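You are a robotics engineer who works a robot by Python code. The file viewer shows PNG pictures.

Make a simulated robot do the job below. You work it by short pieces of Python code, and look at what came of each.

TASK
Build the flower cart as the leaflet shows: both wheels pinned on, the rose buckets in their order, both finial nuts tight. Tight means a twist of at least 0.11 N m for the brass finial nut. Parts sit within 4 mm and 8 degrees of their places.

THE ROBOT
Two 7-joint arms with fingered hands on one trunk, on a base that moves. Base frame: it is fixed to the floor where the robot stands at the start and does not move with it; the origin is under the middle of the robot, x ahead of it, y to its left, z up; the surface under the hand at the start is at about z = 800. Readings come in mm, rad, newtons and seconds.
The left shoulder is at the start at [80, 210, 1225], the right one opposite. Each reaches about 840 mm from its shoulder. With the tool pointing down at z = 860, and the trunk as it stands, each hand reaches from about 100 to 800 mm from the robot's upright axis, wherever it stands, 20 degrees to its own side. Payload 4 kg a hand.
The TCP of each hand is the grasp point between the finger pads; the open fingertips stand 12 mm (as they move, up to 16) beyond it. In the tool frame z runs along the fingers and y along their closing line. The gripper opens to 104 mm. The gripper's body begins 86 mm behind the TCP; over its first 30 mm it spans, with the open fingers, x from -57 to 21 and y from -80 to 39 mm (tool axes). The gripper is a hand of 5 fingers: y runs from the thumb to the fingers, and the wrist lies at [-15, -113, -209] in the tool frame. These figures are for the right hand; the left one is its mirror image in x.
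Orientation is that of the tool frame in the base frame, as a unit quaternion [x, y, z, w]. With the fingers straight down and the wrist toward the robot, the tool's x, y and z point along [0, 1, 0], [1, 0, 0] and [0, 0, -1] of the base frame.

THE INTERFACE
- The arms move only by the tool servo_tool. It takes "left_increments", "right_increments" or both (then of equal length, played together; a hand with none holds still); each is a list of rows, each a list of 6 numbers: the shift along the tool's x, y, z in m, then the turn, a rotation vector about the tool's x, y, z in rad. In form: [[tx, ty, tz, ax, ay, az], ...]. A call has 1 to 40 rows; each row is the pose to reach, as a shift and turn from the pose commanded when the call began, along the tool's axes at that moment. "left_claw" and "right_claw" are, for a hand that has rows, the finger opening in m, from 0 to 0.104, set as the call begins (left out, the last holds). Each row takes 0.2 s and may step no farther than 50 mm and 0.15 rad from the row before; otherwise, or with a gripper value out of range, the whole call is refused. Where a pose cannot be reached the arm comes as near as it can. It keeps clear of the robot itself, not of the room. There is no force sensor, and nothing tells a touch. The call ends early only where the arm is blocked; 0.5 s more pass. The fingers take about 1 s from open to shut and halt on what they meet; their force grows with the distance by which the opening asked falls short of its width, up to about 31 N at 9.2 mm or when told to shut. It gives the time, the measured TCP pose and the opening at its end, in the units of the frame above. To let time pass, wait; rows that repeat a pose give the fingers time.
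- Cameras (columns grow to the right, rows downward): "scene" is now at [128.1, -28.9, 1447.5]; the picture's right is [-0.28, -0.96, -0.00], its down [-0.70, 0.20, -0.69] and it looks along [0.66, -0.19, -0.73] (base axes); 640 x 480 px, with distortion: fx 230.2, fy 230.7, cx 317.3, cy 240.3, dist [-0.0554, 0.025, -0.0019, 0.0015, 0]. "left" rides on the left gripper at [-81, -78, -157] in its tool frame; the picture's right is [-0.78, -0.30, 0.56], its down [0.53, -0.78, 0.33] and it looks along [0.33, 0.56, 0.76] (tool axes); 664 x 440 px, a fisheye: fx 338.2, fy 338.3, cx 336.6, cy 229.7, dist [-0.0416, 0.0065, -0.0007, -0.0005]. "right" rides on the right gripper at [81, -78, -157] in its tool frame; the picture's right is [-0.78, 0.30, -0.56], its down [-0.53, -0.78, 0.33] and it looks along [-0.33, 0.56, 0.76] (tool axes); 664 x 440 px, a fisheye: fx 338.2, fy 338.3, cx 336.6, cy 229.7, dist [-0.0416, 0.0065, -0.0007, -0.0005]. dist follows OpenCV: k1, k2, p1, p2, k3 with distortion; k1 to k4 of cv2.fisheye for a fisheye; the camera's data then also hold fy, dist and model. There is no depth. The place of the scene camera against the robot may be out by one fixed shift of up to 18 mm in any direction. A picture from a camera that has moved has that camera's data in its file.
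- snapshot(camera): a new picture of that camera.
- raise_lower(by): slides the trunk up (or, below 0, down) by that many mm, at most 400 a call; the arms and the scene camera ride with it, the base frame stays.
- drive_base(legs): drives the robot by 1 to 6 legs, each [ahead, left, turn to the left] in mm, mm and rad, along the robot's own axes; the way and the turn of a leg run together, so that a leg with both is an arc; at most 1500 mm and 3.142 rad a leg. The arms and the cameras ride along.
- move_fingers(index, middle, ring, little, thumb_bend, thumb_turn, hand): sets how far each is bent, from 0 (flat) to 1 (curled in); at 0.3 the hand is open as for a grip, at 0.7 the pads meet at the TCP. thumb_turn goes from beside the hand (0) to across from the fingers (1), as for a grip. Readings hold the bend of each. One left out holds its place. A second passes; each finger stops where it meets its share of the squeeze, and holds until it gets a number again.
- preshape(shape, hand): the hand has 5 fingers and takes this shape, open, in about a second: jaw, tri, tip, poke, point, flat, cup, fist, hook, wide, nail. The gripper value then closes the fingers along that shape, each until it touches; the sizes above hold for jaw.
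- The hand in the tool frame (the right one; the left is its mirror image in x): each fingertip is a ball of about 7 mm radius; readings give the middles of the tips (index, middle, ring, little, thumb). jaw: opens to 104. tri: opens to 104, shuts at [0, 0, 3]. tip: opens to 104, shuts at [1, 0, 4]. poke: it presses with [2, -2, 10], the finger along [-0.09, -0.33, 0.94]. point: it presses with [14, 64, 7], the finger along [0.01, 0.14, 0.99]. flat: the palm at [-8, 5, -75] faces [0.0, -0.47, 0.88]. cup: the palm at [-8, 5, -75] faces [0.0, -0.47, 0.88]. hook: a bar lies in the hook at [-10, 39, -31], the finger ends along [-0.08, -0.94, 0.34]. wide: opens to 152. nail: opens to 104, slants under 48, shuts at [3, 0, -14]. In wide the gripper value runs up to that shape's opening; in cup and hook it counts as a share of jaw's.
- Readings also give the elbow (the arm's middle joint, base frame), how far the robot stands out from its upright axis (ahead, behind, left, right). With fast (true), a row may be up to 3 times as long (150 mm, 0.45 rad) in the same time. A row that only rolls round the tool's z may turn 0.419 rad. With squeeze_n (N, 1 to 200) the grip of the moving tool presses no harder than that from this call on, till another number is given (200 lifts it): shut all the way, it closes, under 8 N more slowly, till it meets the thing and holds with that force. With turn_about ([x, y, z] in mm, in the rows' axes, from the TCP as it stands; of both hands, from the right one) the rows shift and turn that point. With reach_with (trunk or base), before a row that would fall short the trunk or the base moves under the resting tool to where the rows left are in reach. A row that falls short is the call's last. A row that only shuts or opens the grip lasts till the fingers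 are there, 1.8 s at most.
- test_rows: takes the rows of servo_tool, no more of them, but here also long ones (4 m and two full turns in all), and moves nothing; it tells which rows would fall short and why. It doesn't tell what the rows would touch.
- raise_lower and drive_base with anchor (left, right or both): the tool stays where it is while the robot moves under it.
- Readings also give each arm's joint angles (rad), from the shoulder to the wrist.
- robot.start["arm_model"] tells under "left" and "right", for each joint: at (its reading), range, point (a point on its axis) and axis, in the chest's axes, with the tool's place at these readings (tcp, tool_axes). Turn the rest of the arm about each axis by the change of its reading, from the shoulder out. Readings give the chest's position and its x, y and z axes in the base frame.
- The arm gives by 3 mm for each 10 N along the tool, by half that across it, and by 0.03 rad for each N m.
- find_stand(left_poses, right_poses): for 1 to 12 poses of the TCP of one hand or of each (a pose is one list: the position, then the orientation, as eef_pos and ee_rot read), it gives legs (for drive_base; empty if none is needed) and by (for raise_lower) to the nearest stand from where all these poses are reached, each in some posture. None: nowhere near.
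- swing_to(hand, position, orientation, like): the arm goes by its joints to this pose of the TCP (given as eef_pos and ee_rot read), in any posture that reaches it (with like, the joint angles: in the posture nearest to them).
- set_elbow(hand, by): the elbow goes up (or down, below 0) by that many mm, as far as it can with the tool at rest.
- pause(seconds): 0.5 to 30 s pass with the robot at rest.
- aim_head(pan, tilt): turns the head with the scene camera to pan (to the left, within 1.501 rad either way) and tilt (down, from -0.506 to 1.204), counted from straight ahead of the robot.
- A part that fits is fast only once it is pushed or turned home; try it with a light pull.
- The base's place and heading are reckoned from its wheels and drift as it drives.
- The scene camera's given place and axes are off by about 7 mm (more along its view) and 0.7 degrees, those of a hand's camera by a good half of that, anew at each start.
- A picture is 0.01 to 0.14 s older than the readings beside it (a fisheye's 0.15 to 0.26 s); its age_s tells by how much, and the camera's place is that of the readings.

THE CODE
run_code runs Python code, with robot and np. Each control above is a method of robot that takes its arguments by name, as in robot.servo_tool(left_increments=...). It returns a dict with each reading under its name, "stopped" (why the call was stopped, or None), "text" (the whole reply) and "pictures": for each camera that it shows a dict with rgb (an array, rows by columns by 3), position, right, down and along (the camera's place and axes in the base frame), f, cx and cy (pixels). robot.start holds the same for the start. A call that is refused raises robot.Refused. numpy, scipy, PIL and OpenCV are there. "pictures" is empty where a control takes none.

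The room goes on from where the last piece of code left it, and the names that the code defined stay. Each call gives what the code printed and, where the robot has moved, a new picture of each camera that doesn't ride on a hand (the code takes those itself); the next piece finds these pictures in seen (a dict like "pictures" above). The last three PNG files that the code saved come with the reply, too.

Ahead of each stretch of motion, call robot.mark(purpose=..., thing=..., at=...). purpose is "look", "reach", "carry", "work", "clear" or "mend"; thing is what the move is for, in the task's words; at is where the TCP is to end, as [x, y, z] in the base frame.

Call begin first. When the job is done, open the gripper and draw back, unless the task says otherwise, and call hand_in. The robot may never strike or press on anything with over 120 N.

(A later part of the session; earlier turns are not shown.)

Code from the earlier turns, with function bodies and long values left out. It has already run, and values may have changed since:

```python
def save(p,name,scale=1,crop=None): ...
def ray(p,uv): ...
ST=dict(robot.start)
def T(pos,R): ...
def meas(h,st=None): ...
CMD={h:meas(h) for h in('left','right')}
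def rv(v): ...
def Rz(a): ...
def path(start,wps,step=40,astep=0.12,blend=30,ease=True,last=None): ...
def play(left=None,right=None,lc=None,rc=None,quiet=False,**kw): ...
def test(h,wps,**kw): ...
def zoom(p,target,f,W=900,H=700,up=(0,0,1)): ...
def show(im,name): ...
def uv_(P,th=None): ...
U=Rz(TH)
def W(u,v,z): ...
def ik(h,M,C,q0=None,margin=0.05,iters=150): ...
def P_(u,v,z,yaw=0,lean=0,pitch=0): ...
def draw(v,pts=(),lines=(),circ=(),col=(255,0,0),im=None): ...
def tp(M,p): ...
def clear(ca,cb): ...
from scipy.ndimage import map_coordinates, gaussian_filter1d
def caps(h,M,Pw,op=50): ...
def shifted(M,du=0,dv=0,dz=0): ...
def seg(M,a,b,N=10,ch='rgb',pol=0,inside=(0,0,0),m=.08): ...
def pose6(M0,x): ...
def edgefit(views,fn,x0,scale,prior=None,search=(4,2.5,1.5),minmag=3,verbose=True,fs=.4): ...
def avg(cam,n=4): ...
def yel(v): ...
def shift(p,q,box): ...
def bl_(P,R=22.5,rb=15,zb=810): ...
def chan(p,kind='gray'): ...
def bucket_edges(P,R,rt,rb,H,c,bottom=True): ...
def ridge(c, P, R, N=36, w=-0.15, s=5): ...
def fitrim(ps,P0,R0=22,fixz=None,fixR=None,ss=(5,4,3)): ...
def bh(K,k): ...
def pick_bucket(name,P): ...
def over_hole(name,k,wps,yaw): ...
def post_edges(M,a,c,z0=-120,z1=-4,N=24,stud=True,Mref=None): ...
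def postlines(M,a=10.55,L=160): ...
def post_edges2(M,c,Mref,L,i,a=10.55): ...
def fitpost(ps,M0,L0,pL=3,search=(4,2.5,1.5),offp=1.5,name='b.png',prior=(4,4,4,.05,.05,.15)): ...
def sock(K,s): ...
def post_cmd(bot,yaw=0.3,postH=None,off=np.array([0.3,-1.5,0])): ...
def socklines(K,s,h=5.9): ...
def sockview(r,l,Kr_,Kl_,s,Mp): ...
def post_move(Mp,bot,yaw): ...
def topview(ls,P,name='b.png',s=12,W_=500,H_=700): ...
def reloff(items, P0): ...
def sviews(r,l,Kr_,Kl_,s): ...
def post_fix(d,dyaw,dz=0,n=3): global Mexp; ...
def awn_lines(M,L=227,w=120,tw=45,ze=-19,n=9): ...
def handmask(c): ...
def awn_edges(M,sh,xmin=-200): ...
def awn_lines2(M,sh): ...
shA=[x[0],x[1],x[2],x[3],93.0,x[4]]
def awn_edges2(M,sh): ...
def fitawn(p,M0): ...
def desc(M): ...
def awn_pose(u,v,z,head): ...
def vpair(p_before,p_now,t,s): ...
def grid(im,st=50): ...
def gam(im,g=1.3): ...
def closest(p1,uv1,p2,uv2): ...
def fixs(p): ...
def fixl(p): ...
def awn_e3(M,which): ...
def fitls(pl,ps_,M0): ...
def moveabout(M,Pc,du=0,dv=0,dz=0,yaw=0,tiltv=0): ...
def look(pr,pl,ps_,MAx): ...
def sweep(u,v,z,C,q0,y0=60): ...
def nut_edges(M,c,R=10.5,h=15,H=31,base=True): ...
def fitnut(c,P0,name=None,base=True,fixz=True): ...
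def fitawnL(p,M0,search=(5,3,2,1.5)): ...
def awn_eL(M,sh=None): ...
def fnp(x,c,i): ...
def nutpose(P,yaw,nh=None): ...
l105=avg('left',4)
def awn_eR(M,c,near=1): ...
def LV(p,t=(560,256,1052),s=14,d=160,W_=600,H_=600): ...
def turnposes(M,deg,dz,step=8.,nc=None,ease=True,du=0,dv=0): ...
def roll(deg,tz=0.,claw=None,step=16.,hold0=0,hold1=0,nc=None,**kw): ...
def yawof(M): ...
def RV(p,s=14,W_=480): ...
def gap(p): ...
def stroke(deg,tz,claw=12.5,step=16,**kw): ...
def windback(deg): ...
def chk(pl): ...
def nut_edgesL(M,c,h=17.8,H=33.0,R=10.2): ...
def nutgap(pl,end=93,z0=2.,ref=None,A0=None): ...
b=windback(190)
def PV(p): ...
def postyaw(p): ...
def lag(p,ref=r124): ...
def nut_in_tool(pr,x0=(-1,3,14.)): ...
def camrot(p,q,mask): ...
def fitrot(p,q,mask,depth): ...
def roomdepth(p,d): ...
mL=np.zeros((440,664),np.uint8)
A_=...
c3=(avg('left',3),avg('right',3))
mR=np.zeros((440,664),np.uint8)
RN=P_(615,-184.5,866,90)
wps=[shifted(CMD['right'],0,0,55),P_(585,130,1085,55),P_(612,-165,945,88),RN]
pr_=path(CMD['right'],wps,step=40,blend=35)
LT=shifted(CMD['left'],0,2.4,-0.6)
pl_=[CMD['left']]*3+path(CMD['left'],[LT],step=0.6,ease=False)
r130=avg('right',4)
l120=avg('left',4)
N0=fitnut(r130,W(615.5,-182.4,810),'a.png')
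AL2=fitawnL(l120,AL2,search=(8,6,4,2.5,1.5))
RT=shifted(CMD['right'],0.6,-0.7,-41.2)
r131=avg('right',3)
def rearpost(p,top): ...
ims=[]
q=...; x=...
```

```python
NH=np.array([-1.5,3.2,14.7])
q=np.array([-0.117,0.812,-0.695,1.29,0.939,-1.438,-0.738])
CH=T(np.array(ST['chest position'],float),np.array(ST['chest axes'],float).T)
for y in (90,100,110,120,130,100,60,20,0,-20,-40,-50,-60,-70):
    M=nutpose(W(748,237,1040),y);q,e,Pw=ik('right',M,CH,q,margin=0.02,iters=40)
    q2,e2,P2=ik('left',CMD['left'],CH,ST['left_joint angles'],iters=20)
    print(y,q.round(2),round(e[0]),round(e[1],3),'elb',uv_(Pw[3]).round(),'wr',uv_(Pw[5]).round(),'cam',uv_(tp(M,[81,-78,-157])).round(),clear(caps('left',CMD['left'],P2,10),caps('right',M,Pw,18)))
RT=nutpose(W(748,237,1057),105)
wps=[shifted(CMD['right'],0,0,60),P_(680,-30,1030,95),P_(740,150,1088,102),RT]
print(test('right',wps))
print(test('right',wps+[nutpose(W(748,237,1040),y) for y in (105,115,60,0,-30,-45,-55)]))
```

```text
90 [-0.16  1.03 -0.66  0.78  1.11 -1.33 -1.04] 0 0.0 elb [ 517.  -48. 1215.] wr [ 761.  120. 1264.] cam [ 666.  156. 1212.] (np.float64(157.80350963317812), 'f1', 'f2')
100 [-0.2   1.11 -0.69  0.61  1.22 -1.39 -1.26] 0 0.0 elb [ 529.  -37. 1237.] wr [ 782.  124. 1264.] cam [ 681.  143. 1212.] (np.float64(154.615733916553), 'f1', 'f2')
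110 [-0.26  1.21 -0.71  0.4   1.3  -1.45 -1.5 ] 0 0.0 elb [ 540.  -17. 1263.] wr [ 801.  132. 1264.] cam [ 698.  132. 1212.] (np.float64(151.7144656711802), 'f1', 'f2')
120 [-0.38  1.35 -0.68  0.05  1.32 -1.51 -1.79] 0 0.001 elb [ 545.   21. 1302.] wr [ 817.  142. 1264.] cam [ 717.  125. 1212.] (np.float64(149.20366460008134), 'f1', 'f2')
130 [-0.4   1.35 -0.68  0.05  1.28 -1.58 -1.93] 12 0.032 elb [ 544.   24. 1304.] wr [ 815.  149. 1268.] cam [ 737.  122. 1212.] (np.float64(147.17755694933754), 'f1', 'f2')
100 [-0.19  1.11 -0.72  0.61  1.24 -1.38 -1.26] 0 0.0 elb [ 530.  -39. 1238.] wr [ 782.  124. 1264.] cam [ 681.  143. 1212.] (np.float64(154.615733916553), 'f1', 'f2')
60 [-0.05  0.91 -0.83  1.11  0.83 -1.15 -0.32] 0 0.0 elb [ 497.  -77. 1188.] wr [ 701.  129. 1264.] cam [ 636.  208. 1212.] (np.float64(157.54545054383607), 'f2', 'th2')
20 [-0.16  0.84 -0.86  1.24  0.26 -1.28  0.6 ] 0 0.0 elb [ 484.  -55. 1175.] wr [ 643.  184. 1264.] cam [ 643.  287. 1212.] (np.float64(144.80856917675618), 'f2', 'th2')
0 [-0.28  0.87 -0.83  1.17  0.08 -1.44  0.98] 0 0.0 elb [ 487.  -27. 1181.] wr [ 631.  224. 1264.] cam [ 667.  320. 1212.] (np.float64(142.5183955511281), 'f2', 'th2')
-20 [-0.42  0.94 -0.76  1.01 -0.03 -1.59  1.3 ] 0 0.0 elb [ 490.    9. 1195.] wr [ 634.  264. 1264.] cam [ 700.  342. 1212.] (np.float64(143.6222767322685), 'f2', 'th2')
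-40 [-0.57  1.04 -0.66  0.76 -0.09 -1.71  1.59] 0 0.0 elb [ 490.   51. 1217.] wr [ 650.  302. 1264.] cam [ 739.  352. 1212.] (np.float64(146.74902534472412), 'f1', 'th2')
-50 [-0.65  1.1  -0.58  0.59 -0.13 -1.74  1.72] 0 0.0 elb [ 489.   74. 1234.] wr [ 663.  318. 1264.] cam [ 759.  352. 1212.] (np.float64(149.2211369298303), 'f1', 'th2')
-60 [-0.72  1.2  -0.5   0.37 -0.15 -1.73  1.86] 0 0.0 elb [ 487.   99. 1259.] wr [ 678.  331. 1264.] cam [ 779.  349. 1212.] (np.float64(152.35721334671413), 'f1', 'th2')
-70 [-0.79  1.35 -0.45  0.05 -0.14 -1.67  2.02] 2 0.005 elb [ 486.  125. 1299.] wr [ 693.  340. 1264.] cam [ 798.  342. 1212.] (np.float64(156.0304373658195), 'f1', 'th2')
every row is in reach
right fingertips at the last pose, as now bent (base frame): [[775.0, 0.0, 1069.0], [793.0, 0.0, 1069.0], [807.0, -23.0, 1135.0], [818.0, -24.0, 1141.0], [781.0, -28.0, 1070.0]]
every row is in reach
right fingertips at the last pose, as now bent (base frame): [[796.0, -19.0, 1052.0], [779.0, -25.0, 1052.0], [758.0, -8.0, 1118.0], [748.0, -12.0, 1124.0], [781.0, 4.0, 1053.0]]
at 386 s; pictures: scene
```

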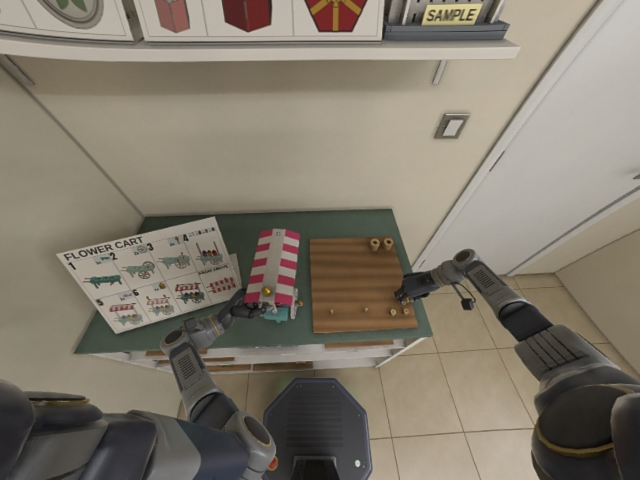

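```python
robot.mark(purpose='carry',thing='second finial nut',at=list(map(float,nutpose(W(748,237,1040),105)[:3,3])))
pr_=path(CMD['right'],wps,step=38,astep=0.12,blend=45,last=8)
Pp=tp(CMD['left'],[0,0,3]);pl_=[moveabout(CMD['left'],Pp,0,0.4*k,0,-4.5*k) for k in np.linspace(0.1,1,10)]
play(left=pl_,right=pr_+[RT])
r132=avg('right',4); l121=avg('left',4); sc132=avg('scene',6)
A0=moveabout(AL2,tp(AL2,[93,0,0]),0,0,0,-1.5)
AL3=fitawnL(l121,A0,search=(8,6,4,2.5,1.5));print(desc(AL3),uv_(tp(AL3,[93,0,0])).round(1),uv_(tp(AL3,[-93,0,0])).round(1))
SBl=tp(AL3,[-93,0,0])
def LV2(p,s=14,W_=600,H_=600):
    q=dict(l121);q['rgb']=p['rgb'];return zoom(q,SBl+[0,0,12],np.linalg.norm(SBl-l121['position'])*s,W=W_,H=H_)
vL=LV2(l121,W_=700,H_=700)
Pn=tp(meas('right'),NH);vR=zoom(r132,Pn+[0,0,2],195*14,W=700,H=700)
show(np.hstack([grid(gam(vL['rgb'])),grid(gam(vR['rgb']))]),'a.png');save(l121,'b.png',1.5);save(r132,'c.png',1.5)
```

```text
left pos [619.9  69.1 960.7] err [ 1.6  3.4 -2.1] rot err [-0.005 -0.004 -0.   ] grip 11.3 q [1.442, -0.173, -0.628, 1.276, 1.262, -1.667, -0.564]
right pos [ 782.4  -14.  1070.5] err [-0.5  1.8 -1.2] rot err [-0.    -0.002 -0.003] grip 17.8 q [-0.113, 1.288, -1.25, 0.593, 1.768, -1.295, -1.306]
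n 128 med 0.18 in 0.94
[ 650.59  252.12 1039.5   173.61   -0.69    0.24] [ 558.2  262.5 1038.4] [ 743.   241.8 1040.6]
at 390 s; pictures: scene, a.png, b.png, c.png
```

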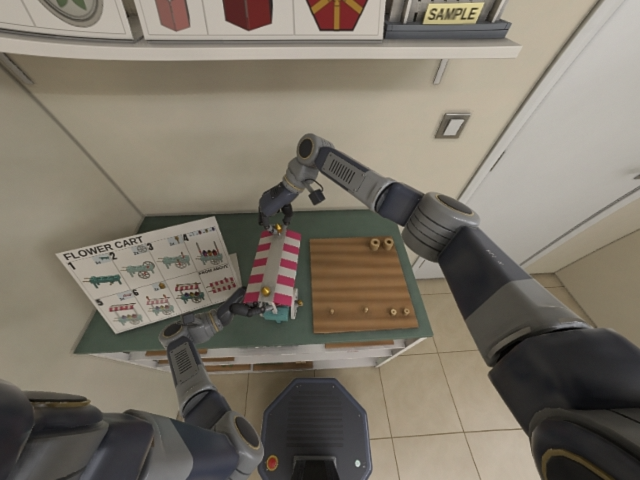

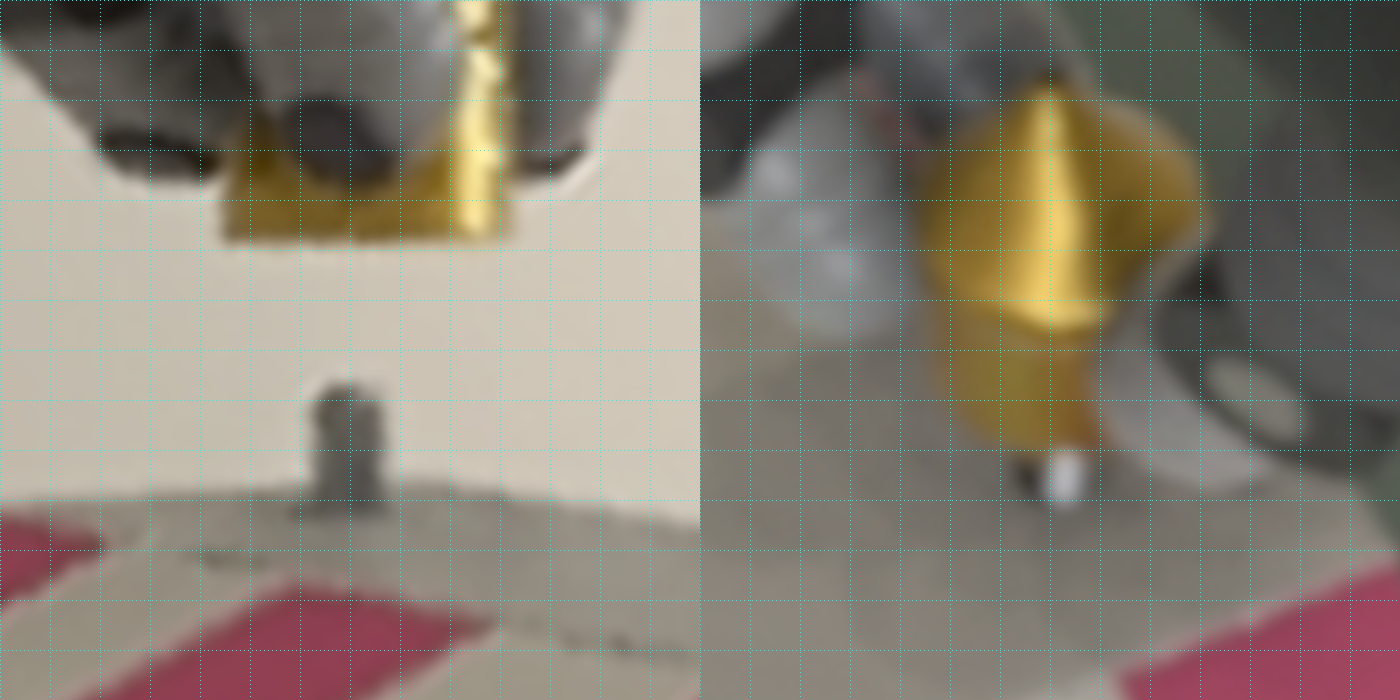

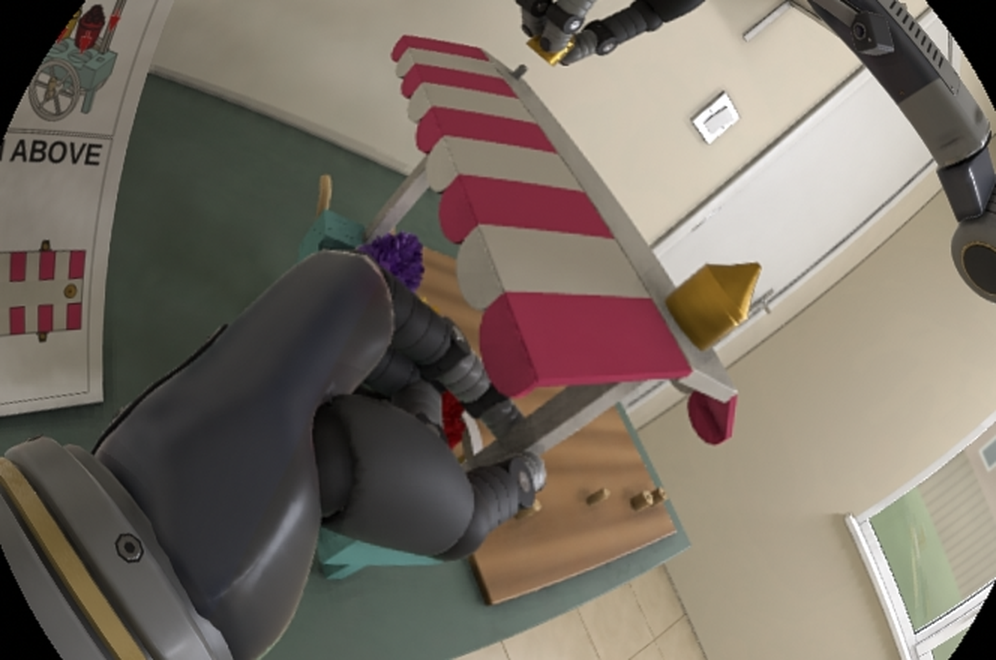

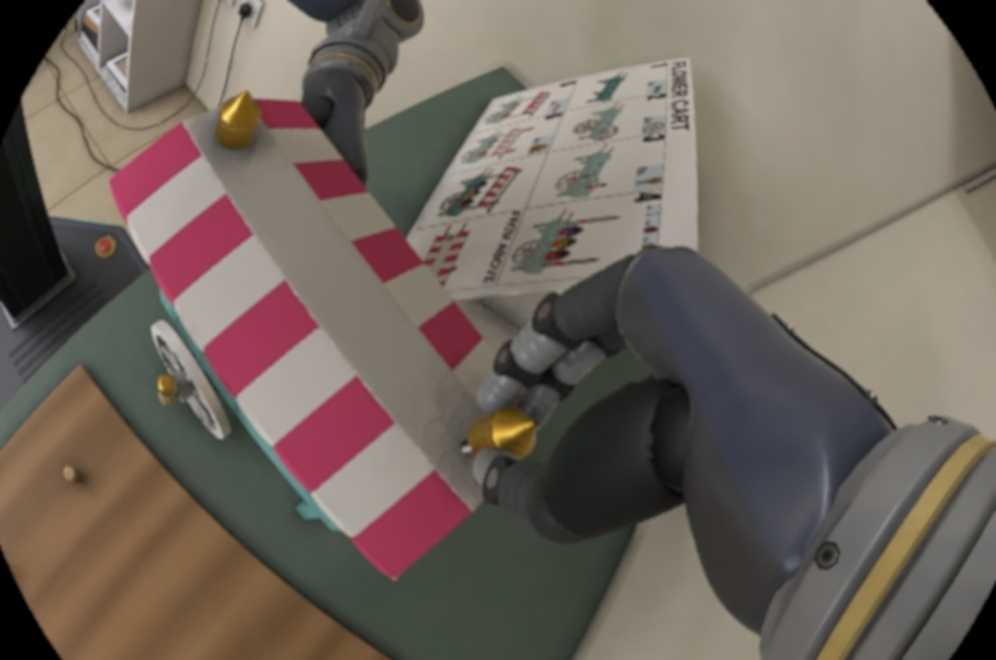

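```python
d=reloff([(vL,(367,240),(347,512)),(vR,(368,340),(362,476))],W(746,240,1047))
RT=shifted(CMD['right'],-d[0],-d[1],-8.0)
play(right=path(CMD['right'],[RT],step=4,last=2)+[RT])
r133=avg('right',4); l122=avg('left',4)
vL=LV2(l122,W_=700,H_=700)
Pn=tp(meas('right'),NH);vR=zoom(r133,Pn+[0,0,2],195*14,W=700,H=700)
def awn_eR2(M):
    L,w,tw,ze,hx,hr=shA;E=[];xs=np.linspace(-L/2,L/2,10);s=1
    for i in range(1,9): E.append(seg(M,(xs[i],s*w/2,ze),(xs[i],s*tw/2,0),8,inside=(1,0,0),m=.12))
    for i in (0,2,4,6): E.append(seg(M,(xs[i],s*tw/2,0),(xs[i+1],s*tw/2,0),6,inside=(0,-s,0),m=.15))
    for i in (4,6): E.append(seg(M,(xs[i],-tw/2,0),(xs[i+1],-tw/2,0),6,inside=(0,s,0),m=.15))
    for i in (3,4,5,6,7): E.append(seg(M,(xs[i],-w/2,ze),(xs[i],-tw/2,0),8,inside=(1,0,0),m=.12))
    return E
def fitawnR(p,A0):
    y,_=edgefit([p],lambda y,c,i:awn_eR2(pose6(A0,y)),np.zeros(6),[1,1,1,.01,.01,.01],search=(8,6,4,2.5,1.5));return pose6(A0,y)
AR=shifted(AL3,5.5,-3,-2)
for p in (r132,r133):
    AR=fitawnR(p,AR);print(desc(AR),uv_(tp(AR,[-93,0,0])),tp(np.linalg.inv(meas('right',p['st'])),tp(AR,[-93,0,0])))
show(np.hstack([grid(gam(vL['rgb'])),grid(gam(draw(vR,lines=awn_lines2(AR,shA),col=(0,255,0))))]),'a.png')
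```

```text
offset [-0.03 -1.1  19.95] res [-7.2 -4.6 -0.8  9.3]
right pos [ 781.4  -14.  1064.5] err [-1.8  0.7  0.8] rot err [-0.    -0.002 -0.003] grip 16.7 q [-0.115, 1.274, -1.248, 0.588, 1.761, -1.285, -1.314]
n 140 med 0.22 in 0.99
[ 656.28  249.96 1038.14  173.35   -0.31    0.27] [ 748.658  239.195 1038.64 ] [-3.191  3.405 31.867]
n 140 med 0.21 in 1.0
[ 656.05  250.13 1037.41  173.79   -0.35    0.44] [ 748.506  240.065 1037.973] [-4.276  4.35  26.536]
at 392 s; pictures: scene, a.png
```

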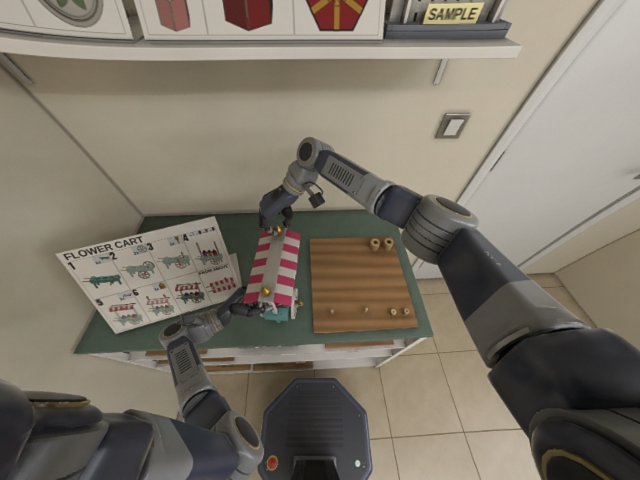

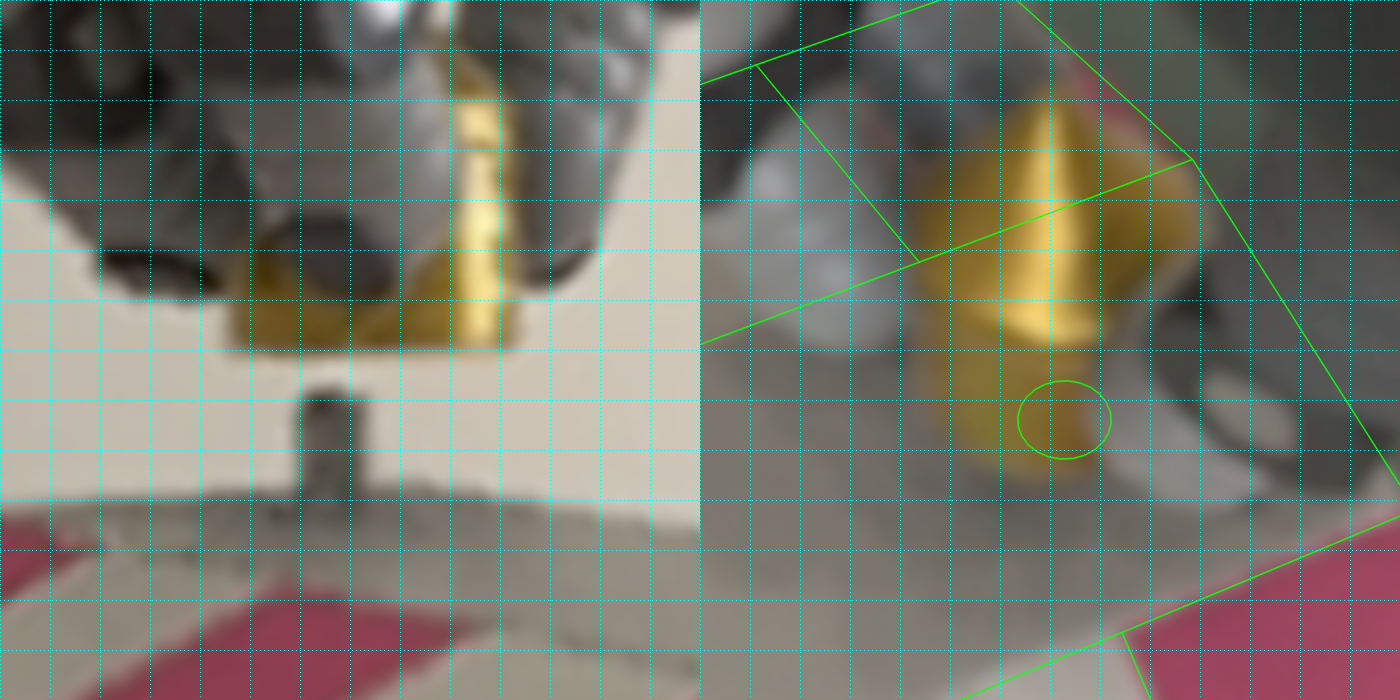

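```python
l122b=avg('left',3);print(shift(l122,l122b,(270,20,345,100)))
d=reloff([(vL,(373,348),(332,515)),(vR,(364,355),(374,418))],W(746,240,1045))
RT=shifted(CMD['right'],-d[0],-d[1],-1.2)
play(right=path(CMD['right'],[RT],step=2,ease=False)+[RT])
r134=avg('right',4); l123=avg('left',4)
vL=LV2(l123,W_=700,H_=700)
Pn=tp(meas('right'),NH);vR=zoom(r134,Pn+[0,0,2],195*14,W=700,H=700)
AR=fitawnR(r134,AR);print(desc(AR),uv_(tp(AR,[-93,0,0])),tp(np.linalg.inv(meas('right')),tp(AR,[-93,0,0])))
show(np.hstack([grid(gam(vL['rgb'])),grid(gam(draw(vR,lines=awn_lines2(AR,shA),col=(0,255,0))))]),'a.png')
```

```text
(array([-0., -0.], dtype=float32), 1.0)
offset [-2.04 -1.94 12.26] res [-2.9 -1.9 -0.3  3.7]
right pos [ 784.   -12.5 1064.1] err [-1.8  1.1  1.6] rot err [-0.    -0.002 -0.003] grip 17.0 q [-0.133, 1.279, -1.243, 0.557, 1.765, -1.288, -1.33]
n 140 med 0.19 in 1.0
[ 656.16  250.18 1036.66  173.78   -0.29    0.6 ] [ 748.609  240.109 1037.124] [-1.887  2.703 26.98 ]
at 393 s; pictures: scene, a.png
```

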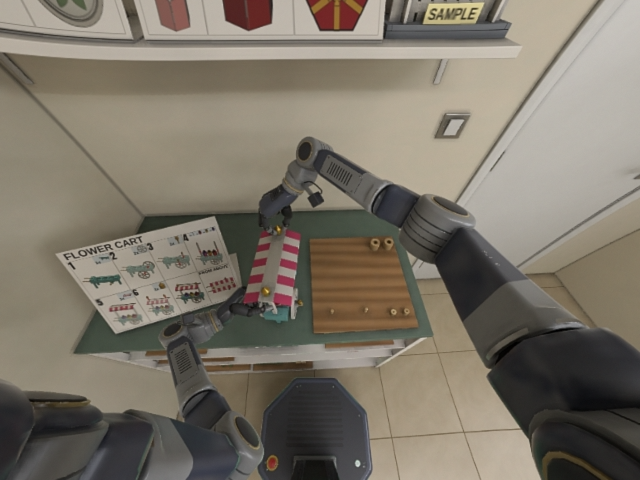

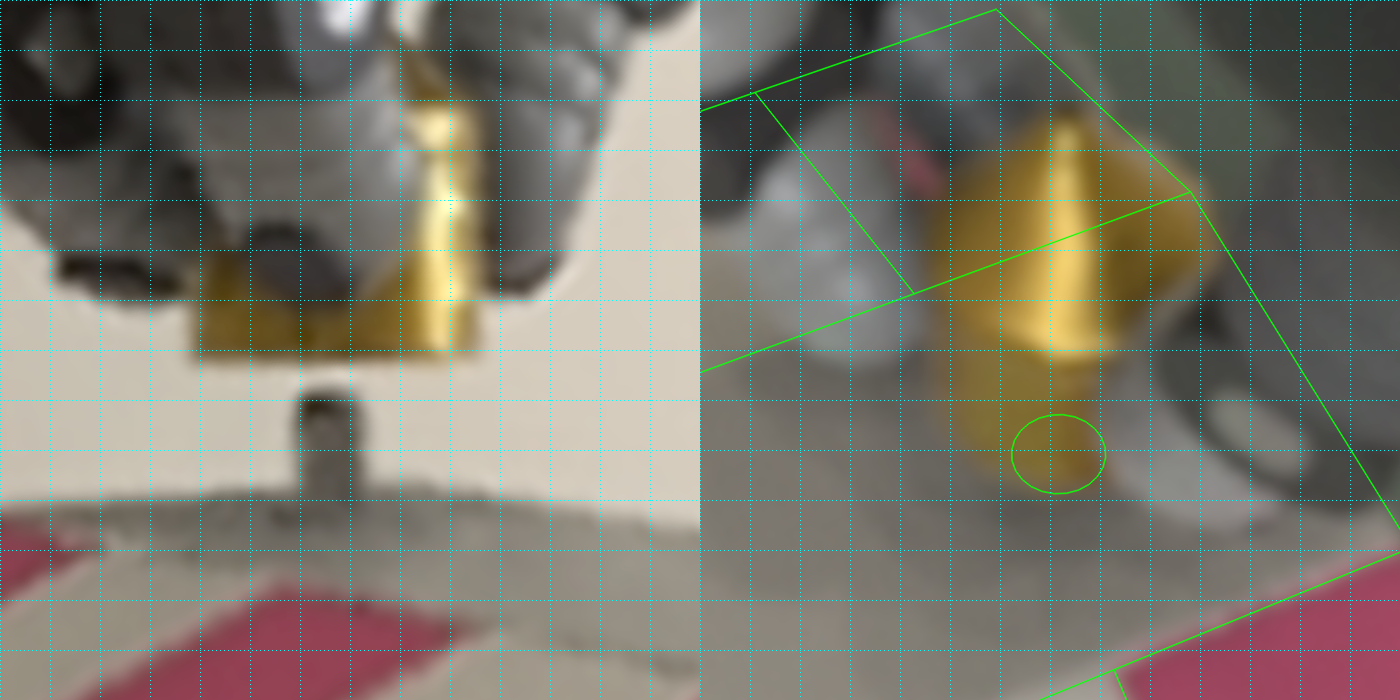

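```python
RT=shifted(CMD['right'],-0.2,0.3,-8.8)
play(right=path(CMD['right'],[RT],step=2,ease=False)+[RT])
r135=avg('right',3); l124=avg('left',4)
show(np.hstack([grid(gam(LV2(p)['rgb'])) for p in (l123,l124)]+[np.vstack([grid(gam(RV(r135)['rgb'])),np.zeros((120,480,3),np.uint8)])]),'a.png')
```

```text
right pos [ 785.3  -11.5 1054.1] err [-0.4  1.7  0.4] rot err [-0.    -0.004 -0.003] grip 15.3 q [-0.141, 1.265, -1.237, 0.541, 1.761, -1.279, -1.346]
at 395 s; pictures: scene, a.png
```

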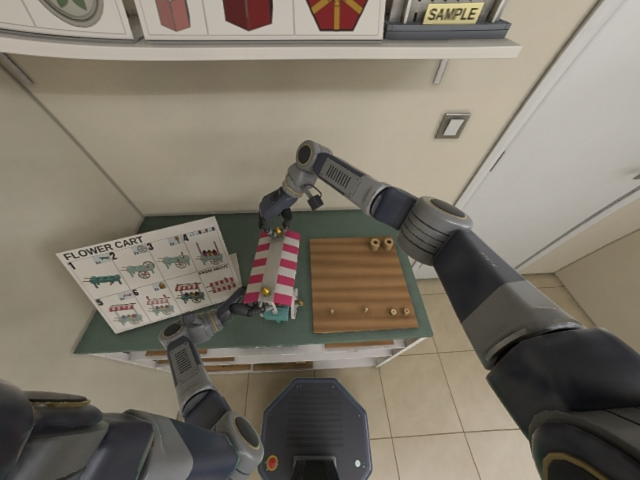

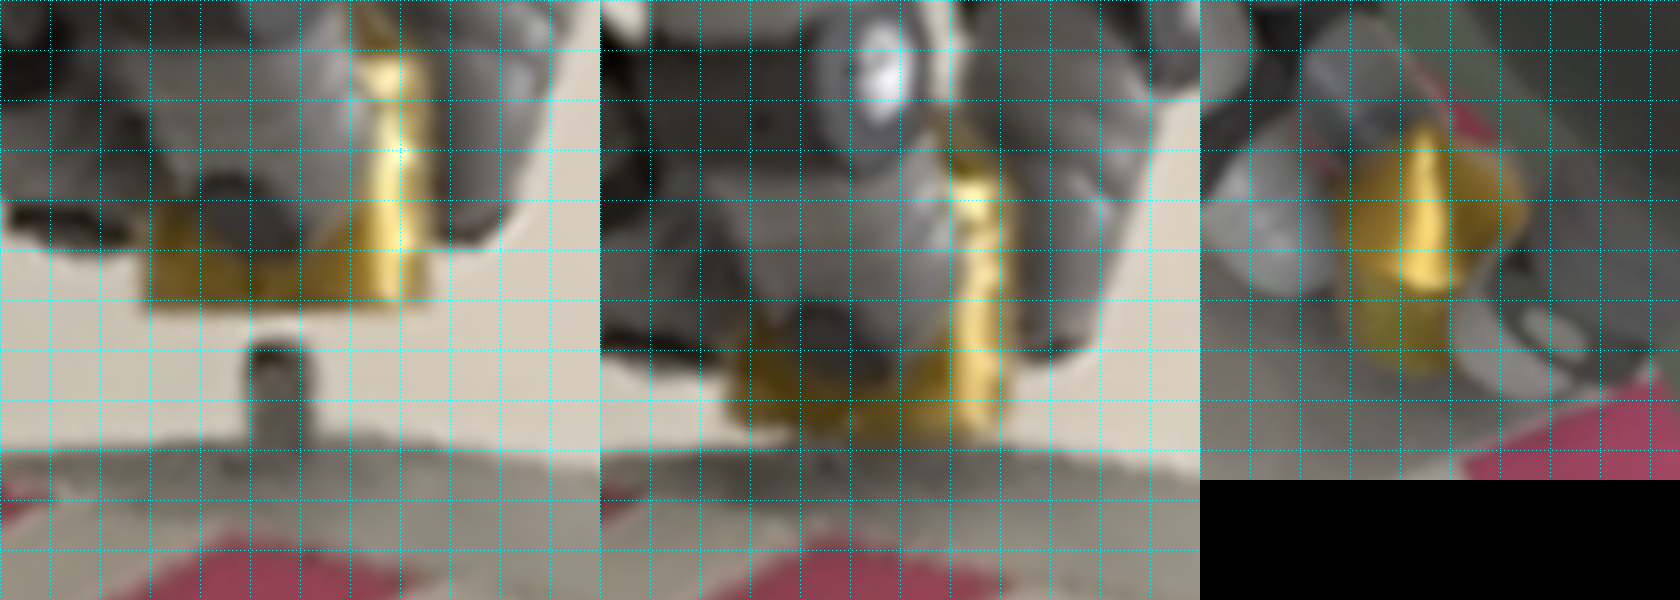

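```python
NC=np.array([-1.3,3.0,0.])
robot.mark(purpose='work',thing='second finial nut',at=list(map(float,CMD['right'][:3,3])))
roll(160,tz=0.9,step=12)
d0=(avg('left',3),avg('right',3))
play(right=[CMD['right']]*1,rc=32,quiet=True)
d1=(avg('left',4),avg('right',3))
save(d1[1],'b.png',1.5)
def maskR(p):
    m=np.zeros((440,664),np.uint8)
    for y in range(10,430,10):
        for x in range(20,650,10):
            if np.hypot(x-336,y-230)>335: continue
            if x>300 and y>150 and not (y>400 and x<480): continue
            d=ray(p,(x,y));o=uv_(np.array(p['position']));e=U.T@d
            bad=False
            for z in (1050,1030,1010,960,900,850):
                if e[2]<0:
                    X=o+e*(z-o[2])/e[2]
                    if 520<X[0]<790 and 150<X[1]<345: bad=True
                    if 380<X[0]<640 and 250<X[1]<540 and z>930: bad=True
            if not bad: m[y-5:y+5,x-5:x+5]=1
    return m
m_=maskR(d0[1]);print('right cam turn on release (no load)',fitrot(d0[1],d1[1],m_,roomdepth))
show(np.hstack([grid(gam(LV2(p,W_=500)['rgb'])) for p in (l124,d0[0],d1[0])]),'a.png');show((d0[1]['rgb']*(0.4+0.6*m_[...,None])).astype(np.uint8),'c.png')
print(nutgap(d1[0],end=-93,z0=2.5,ref=l121,A0=AL3))
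```

```text
right pos [ 786.6   -6.  1054.2] err [-1.   1.1  1.4] rot err [-0.004 -0.001 -0.001] grip 13.6 q [-0.581, 1.299, -1.347, 0.475, 0.651, -1.689, 1.977]
right cam turn on release (no load) (array([-0.99,  9.64, -0.01]), array([ 0.31,  1.17, -2.44]), 69, np.float64(0.232))
(np.float64(1.67), np.float64(-0.87), np.float64(1040.71), np.float64(244.1))
at 400 s; pictures: scene, b.png, a.png, c.png
```

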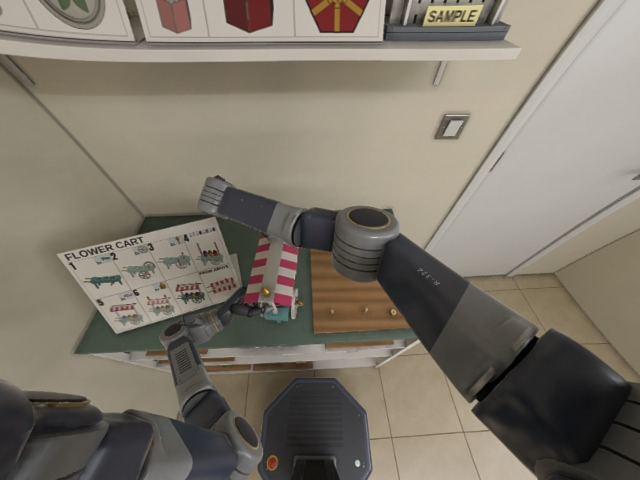

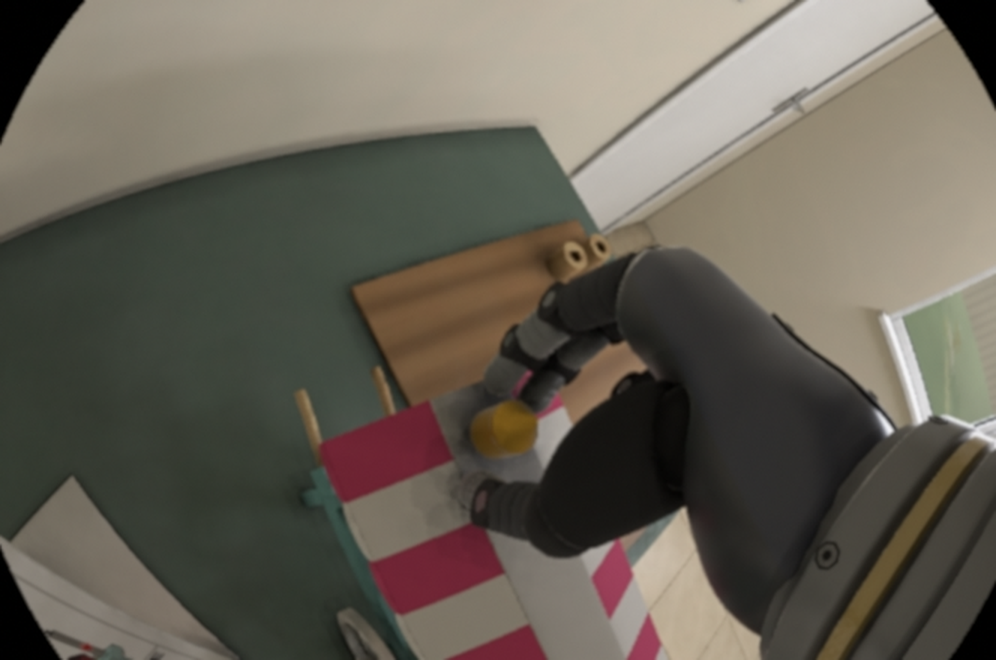

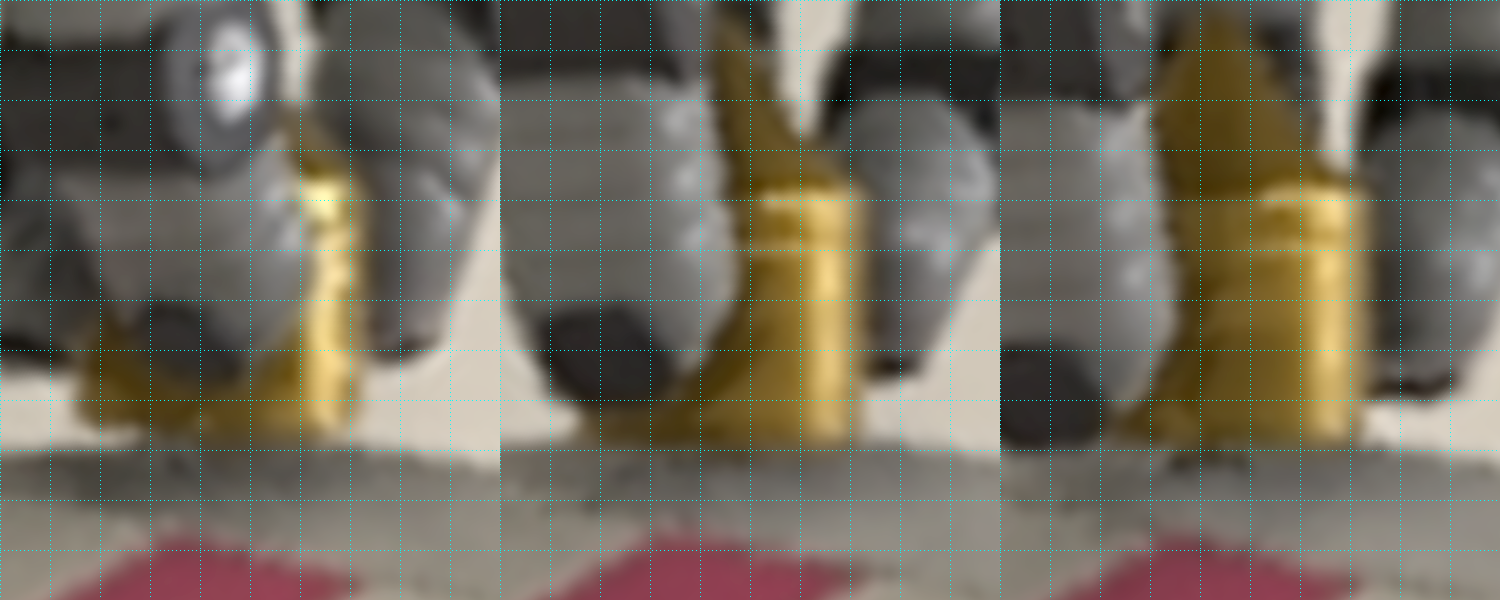

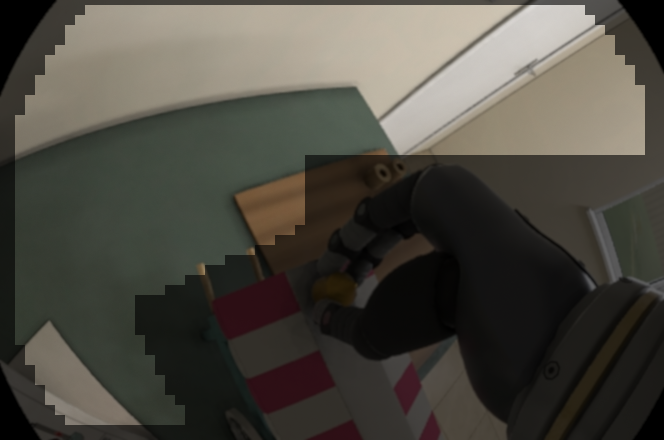

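```python
LOG2=[]
def gap2(p): return nutgap(p,end=-93,z0=1.,ref=l121,A0=AL3)
b=windback(162);print(gap2(b[0]),nut_in_tool(b[1])[0]);LOG2.append((d0,b))
for k in range(2):
    a=stroke(162,0.35,step=16);print(k,ST['right_fingertips'][:2],ST['right_fingertips'][4])
    b=windback(162);LOG2.append((a,b));print(k,gap2(b[0]),nut_in_tool(b[1])[0])
show(np.vstack([np.hstack([grid(gam(LV2(l[j][0],W_=480)['rgb'])) for l in LOG2[-3:]]) for j in (0,1)]),'a.png');save(b[0],'b.png',1.5);save(b[1],'c.png',1.5)
```

```text
right pos [ 784.9  -10.7 1054.2] err [-0.9  2.6  1.4] rot err [ 0.004 -0.     0.006] grip 32.2 q [-0.171, 1.279, -1.264, 0.473, 1.815, -1.302, -1.422]
n 53 med 0.5 in 0.58
(np.float64(0.11), np.float64(-0.02), np.float64(1040.81), np.float64(242.7)) [-0.877  0.059]
right pos [ 787.8   -5.9 1051.9] err [ 0.2  1.2 -0.5] rot err [-0.001 -0.004 -0.005] grip 14.3 q [-0.579, 1.312, -1.428, 0.473, 0.731, -1.672, 1.998]
0 [[8.0, 12.7, 3.6], [-9.4, 13.4, 4.0]] [0.6, -16.1, 1.5]
right pos [ 784.7  -11.1 1051.1] err [-1.1  2.2 -1.4] rot err [ 0.002 -0.002  0.004] grip 32.9 q [-0.166, 1.29, -1.323, 0.478, 1.869, -1.281, -1.421]
n 45 med 0.4 in 0.67
0 (np.float64(0.49), np.float64(-0.22), np.float64(1040.68), np.float64(243.6)) [-4.824  1.072]
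right pos [ 787.4   -5.7 1053.7] err [-0.2  1.4  1.6] rot err [-0.001 -0.006 -0.003] grip 14.9 q [-0.571, 1.326, -1.466, 0.487, 0.77, -1.674, 2.009]
1 [[7.6, 12.0, 3.1], [-8.5, 13.6, 4.4]] [0.6, -13.5, 1.9]
right pos [ 785.1  -11.4 1052. ] err [-0.7  1.9 -0.1] rot err [-0.    -0.002  0.002] grip 34.9 q [-0.168, 1.285, -1.312, 0.475, 1.857, -1.285, -1.421]
n 54 med 0.53 in 0.54
1 (np.float64(1.53), np.float64(0.04), np.float64(1040.55), np.float64(242.7)) [-1.357  1.876]
at 419 s; pictures: scene, a.png, b.png, c.png
```

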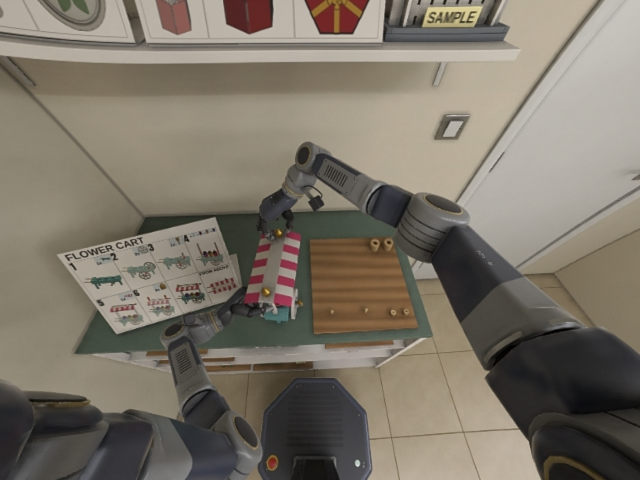

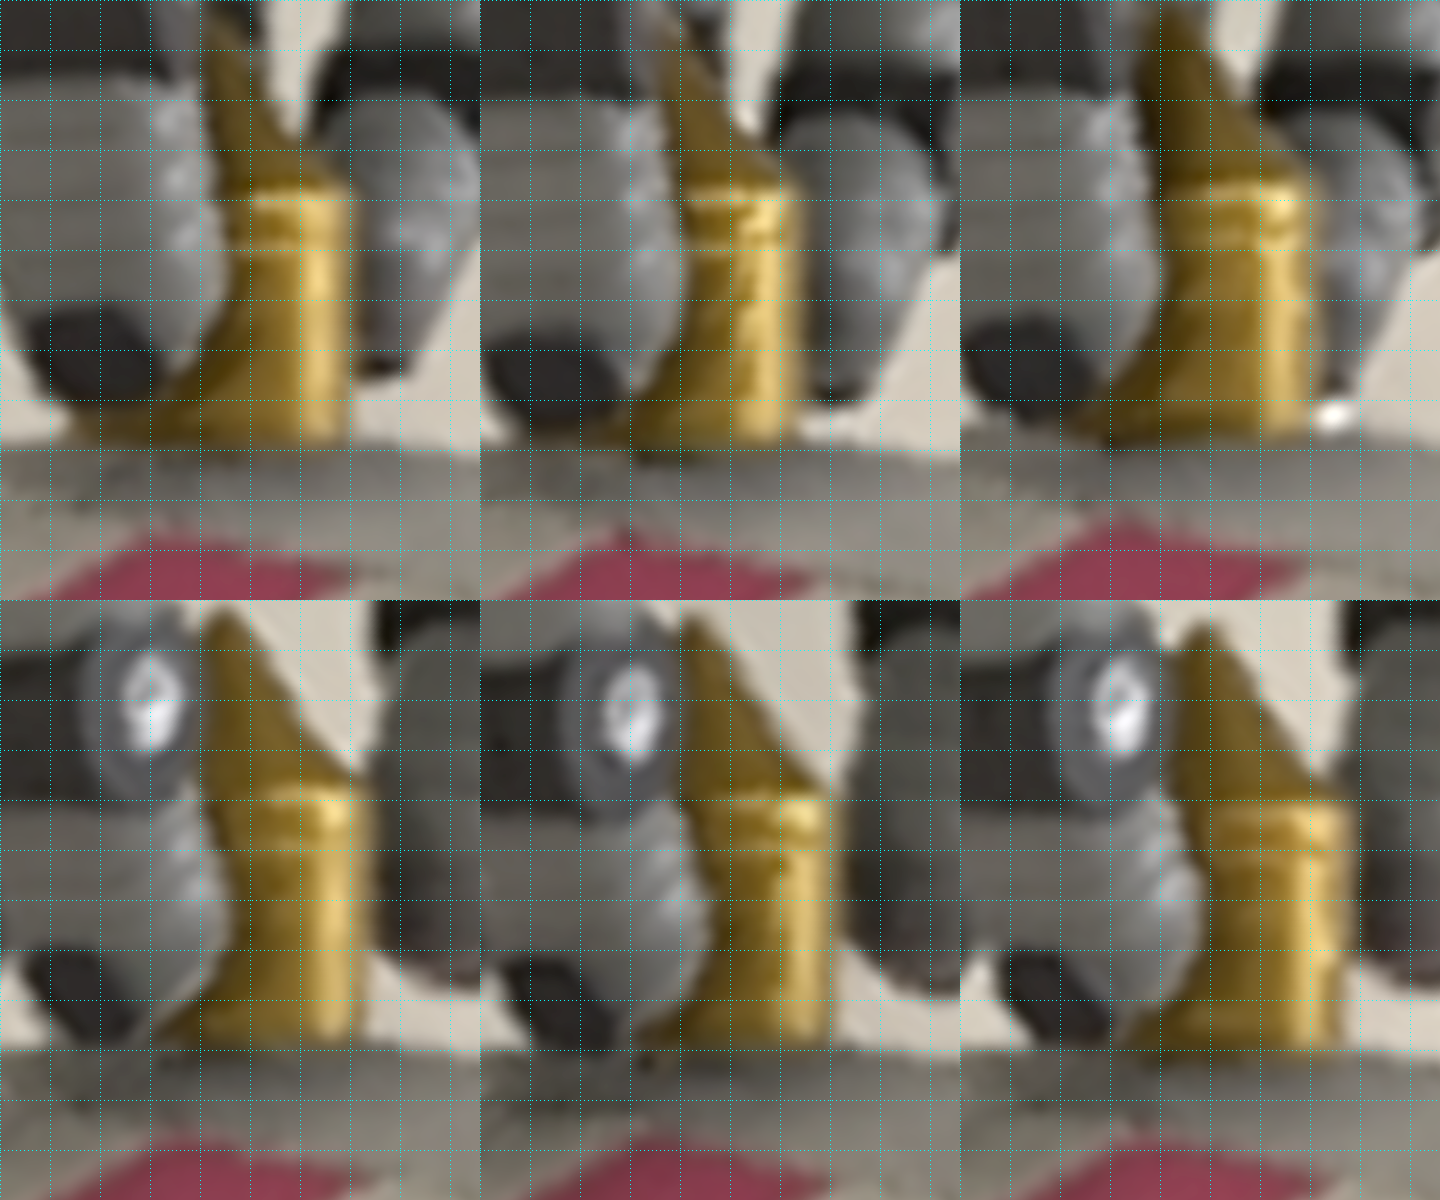

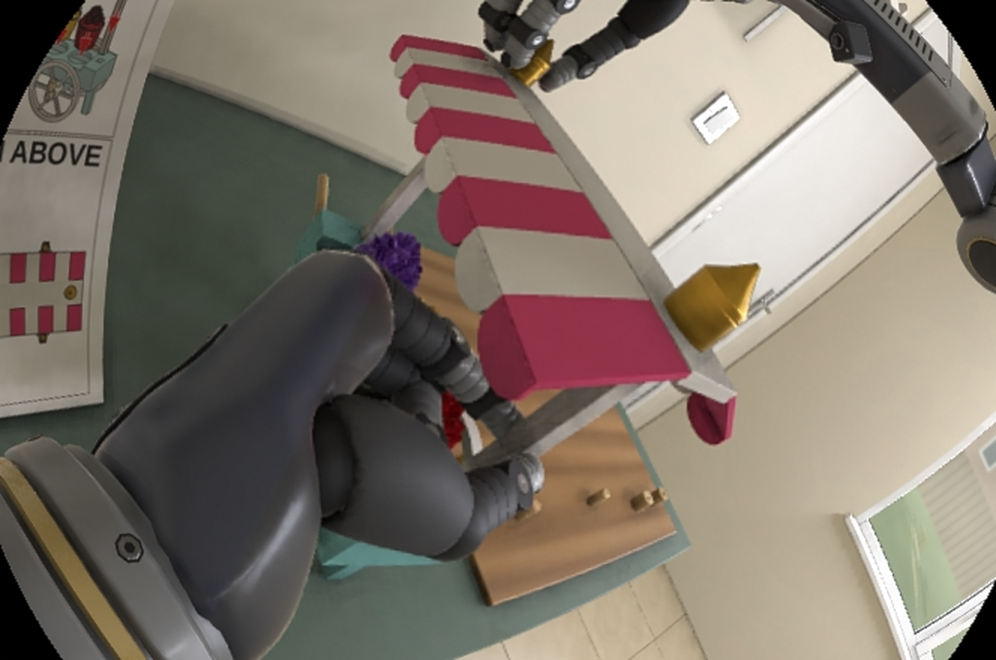

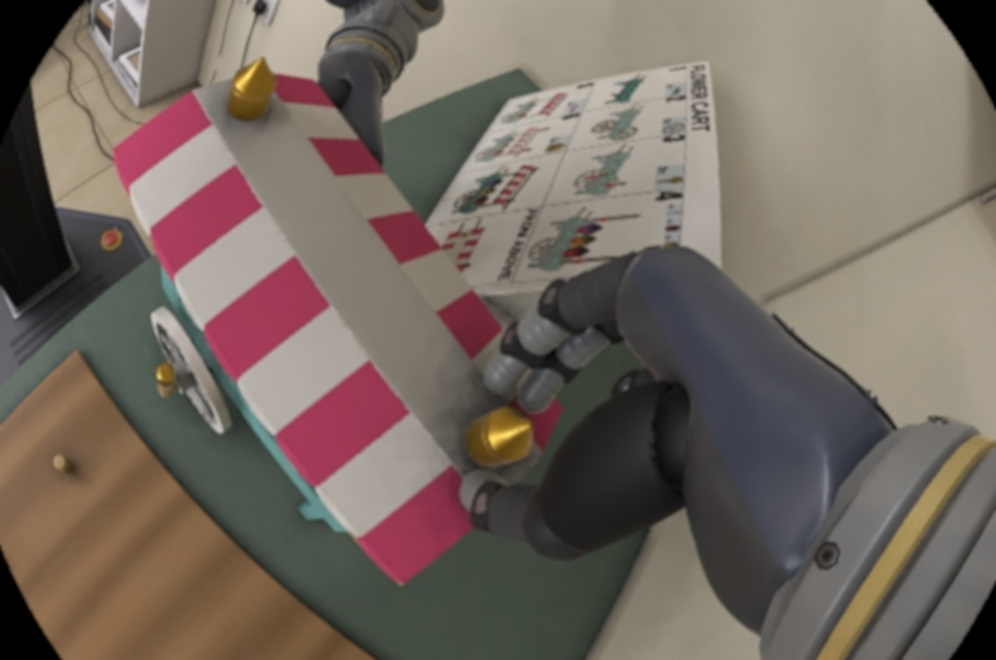

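```python
def tiph(pl,end):
    q=dict(l121);q['rgb']=pl['rgb'];A0=AL3
    y,_=edgefit([q],lambda y,c,i:awn_eL(pose6(A0,y)),np.zeros(6),[1,1,1,.01,.01,.01],search=(6,4,2.5,1.5),prior=[20,20,20,.02,.05,.05],verbose=False);A_=pose6(A0,y)
    Ph=tp(A_,[end,0,0]);v=zoom(q,Ph+[0,0,30],np.linalg.norm(Ph-q['position'])*14,W=200,H=200);im=v['rgb'].astype(float)
    yel=(im[...,0]-im[...,2])/(im[...,0]+10);pr=gaussian_filter1d(yel[:,60:140].max(1),2)
    k=np.where(pr>0.45)[0].min();return round(30+(100-k)/14,2),desc(A_)[3:]
for l in LOG2: print(tiph(l[1][0],93),tiph(l[1][0],-93))
```

```text
(np.float64(30.36), array([173.88,  -0.85,   0.7 ])) (np.float64(31.79), array([173.88,  -0.85,   0.7 ]))
(np.float64(30.36), array([174.12,  -0.79,   0.68])) (np.float64(31.36), array([174.12,  -0.79,   0.68]))
(np.float64(30.21), array([173.86,  -0.79,   0.53])) (np.float64(31.0), array([173.86,  -0.79,   0.53]))
at 419 s; pictures: none, as the robot has not moved
```

```python
a=stroke(162,0.3,step=16);print(ST['right_fingertips'][:2],ST['right_fingertips'][4],tiph(a[0],93))
b=windback(162);LOG2.append((a,b));print(tiph(b[0],93),tiph(b[0],-93))
show(np.vstack([np.hstack([grid(gam(LV2(l[j][0],W_=480)['rgb'])) for l in LOG2[-3:]]) for j in (0,1)]),'a.png')
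show(np.vstack([np.hstack([grid(gam(RV(l[j][1])['rgb'])) for l in LOG2[-3:]]) for j in (0,1)]),'b.png')
```

```text
right pos [ 787.4   -5.4 1052.5] err [-0.2  1.7  0.7] rot err [-0.002 -0.002  0.005] grip 15.5 q [-0.569, 1.321, -1.449, 0.492, 0.752, -1.674, 2.0]
[[9.2, 12.8, 3.6], [-9.2, 14.3, 4.2]] [0.3, -15.0, 2.9] (np.float64(30.21), array([174.88,  -0.84,   0.75]))
right pos [ 785.4  -10.1 1053.6] err [-0.4  3.2  1.8] rot err [ 0.004 -0.    -0.002] grip 32.6 q [-0.161, 1.3, -1.349, 0.485, 1.897, -1.276, -1.414]
(np.float64(30.36), array([173.89,  -0.81,   0.51])) (np.float64(30.57), array([173.89,  -0.81,   0.51]))
at 427 s; pictures: scene, a.png, b.png
```

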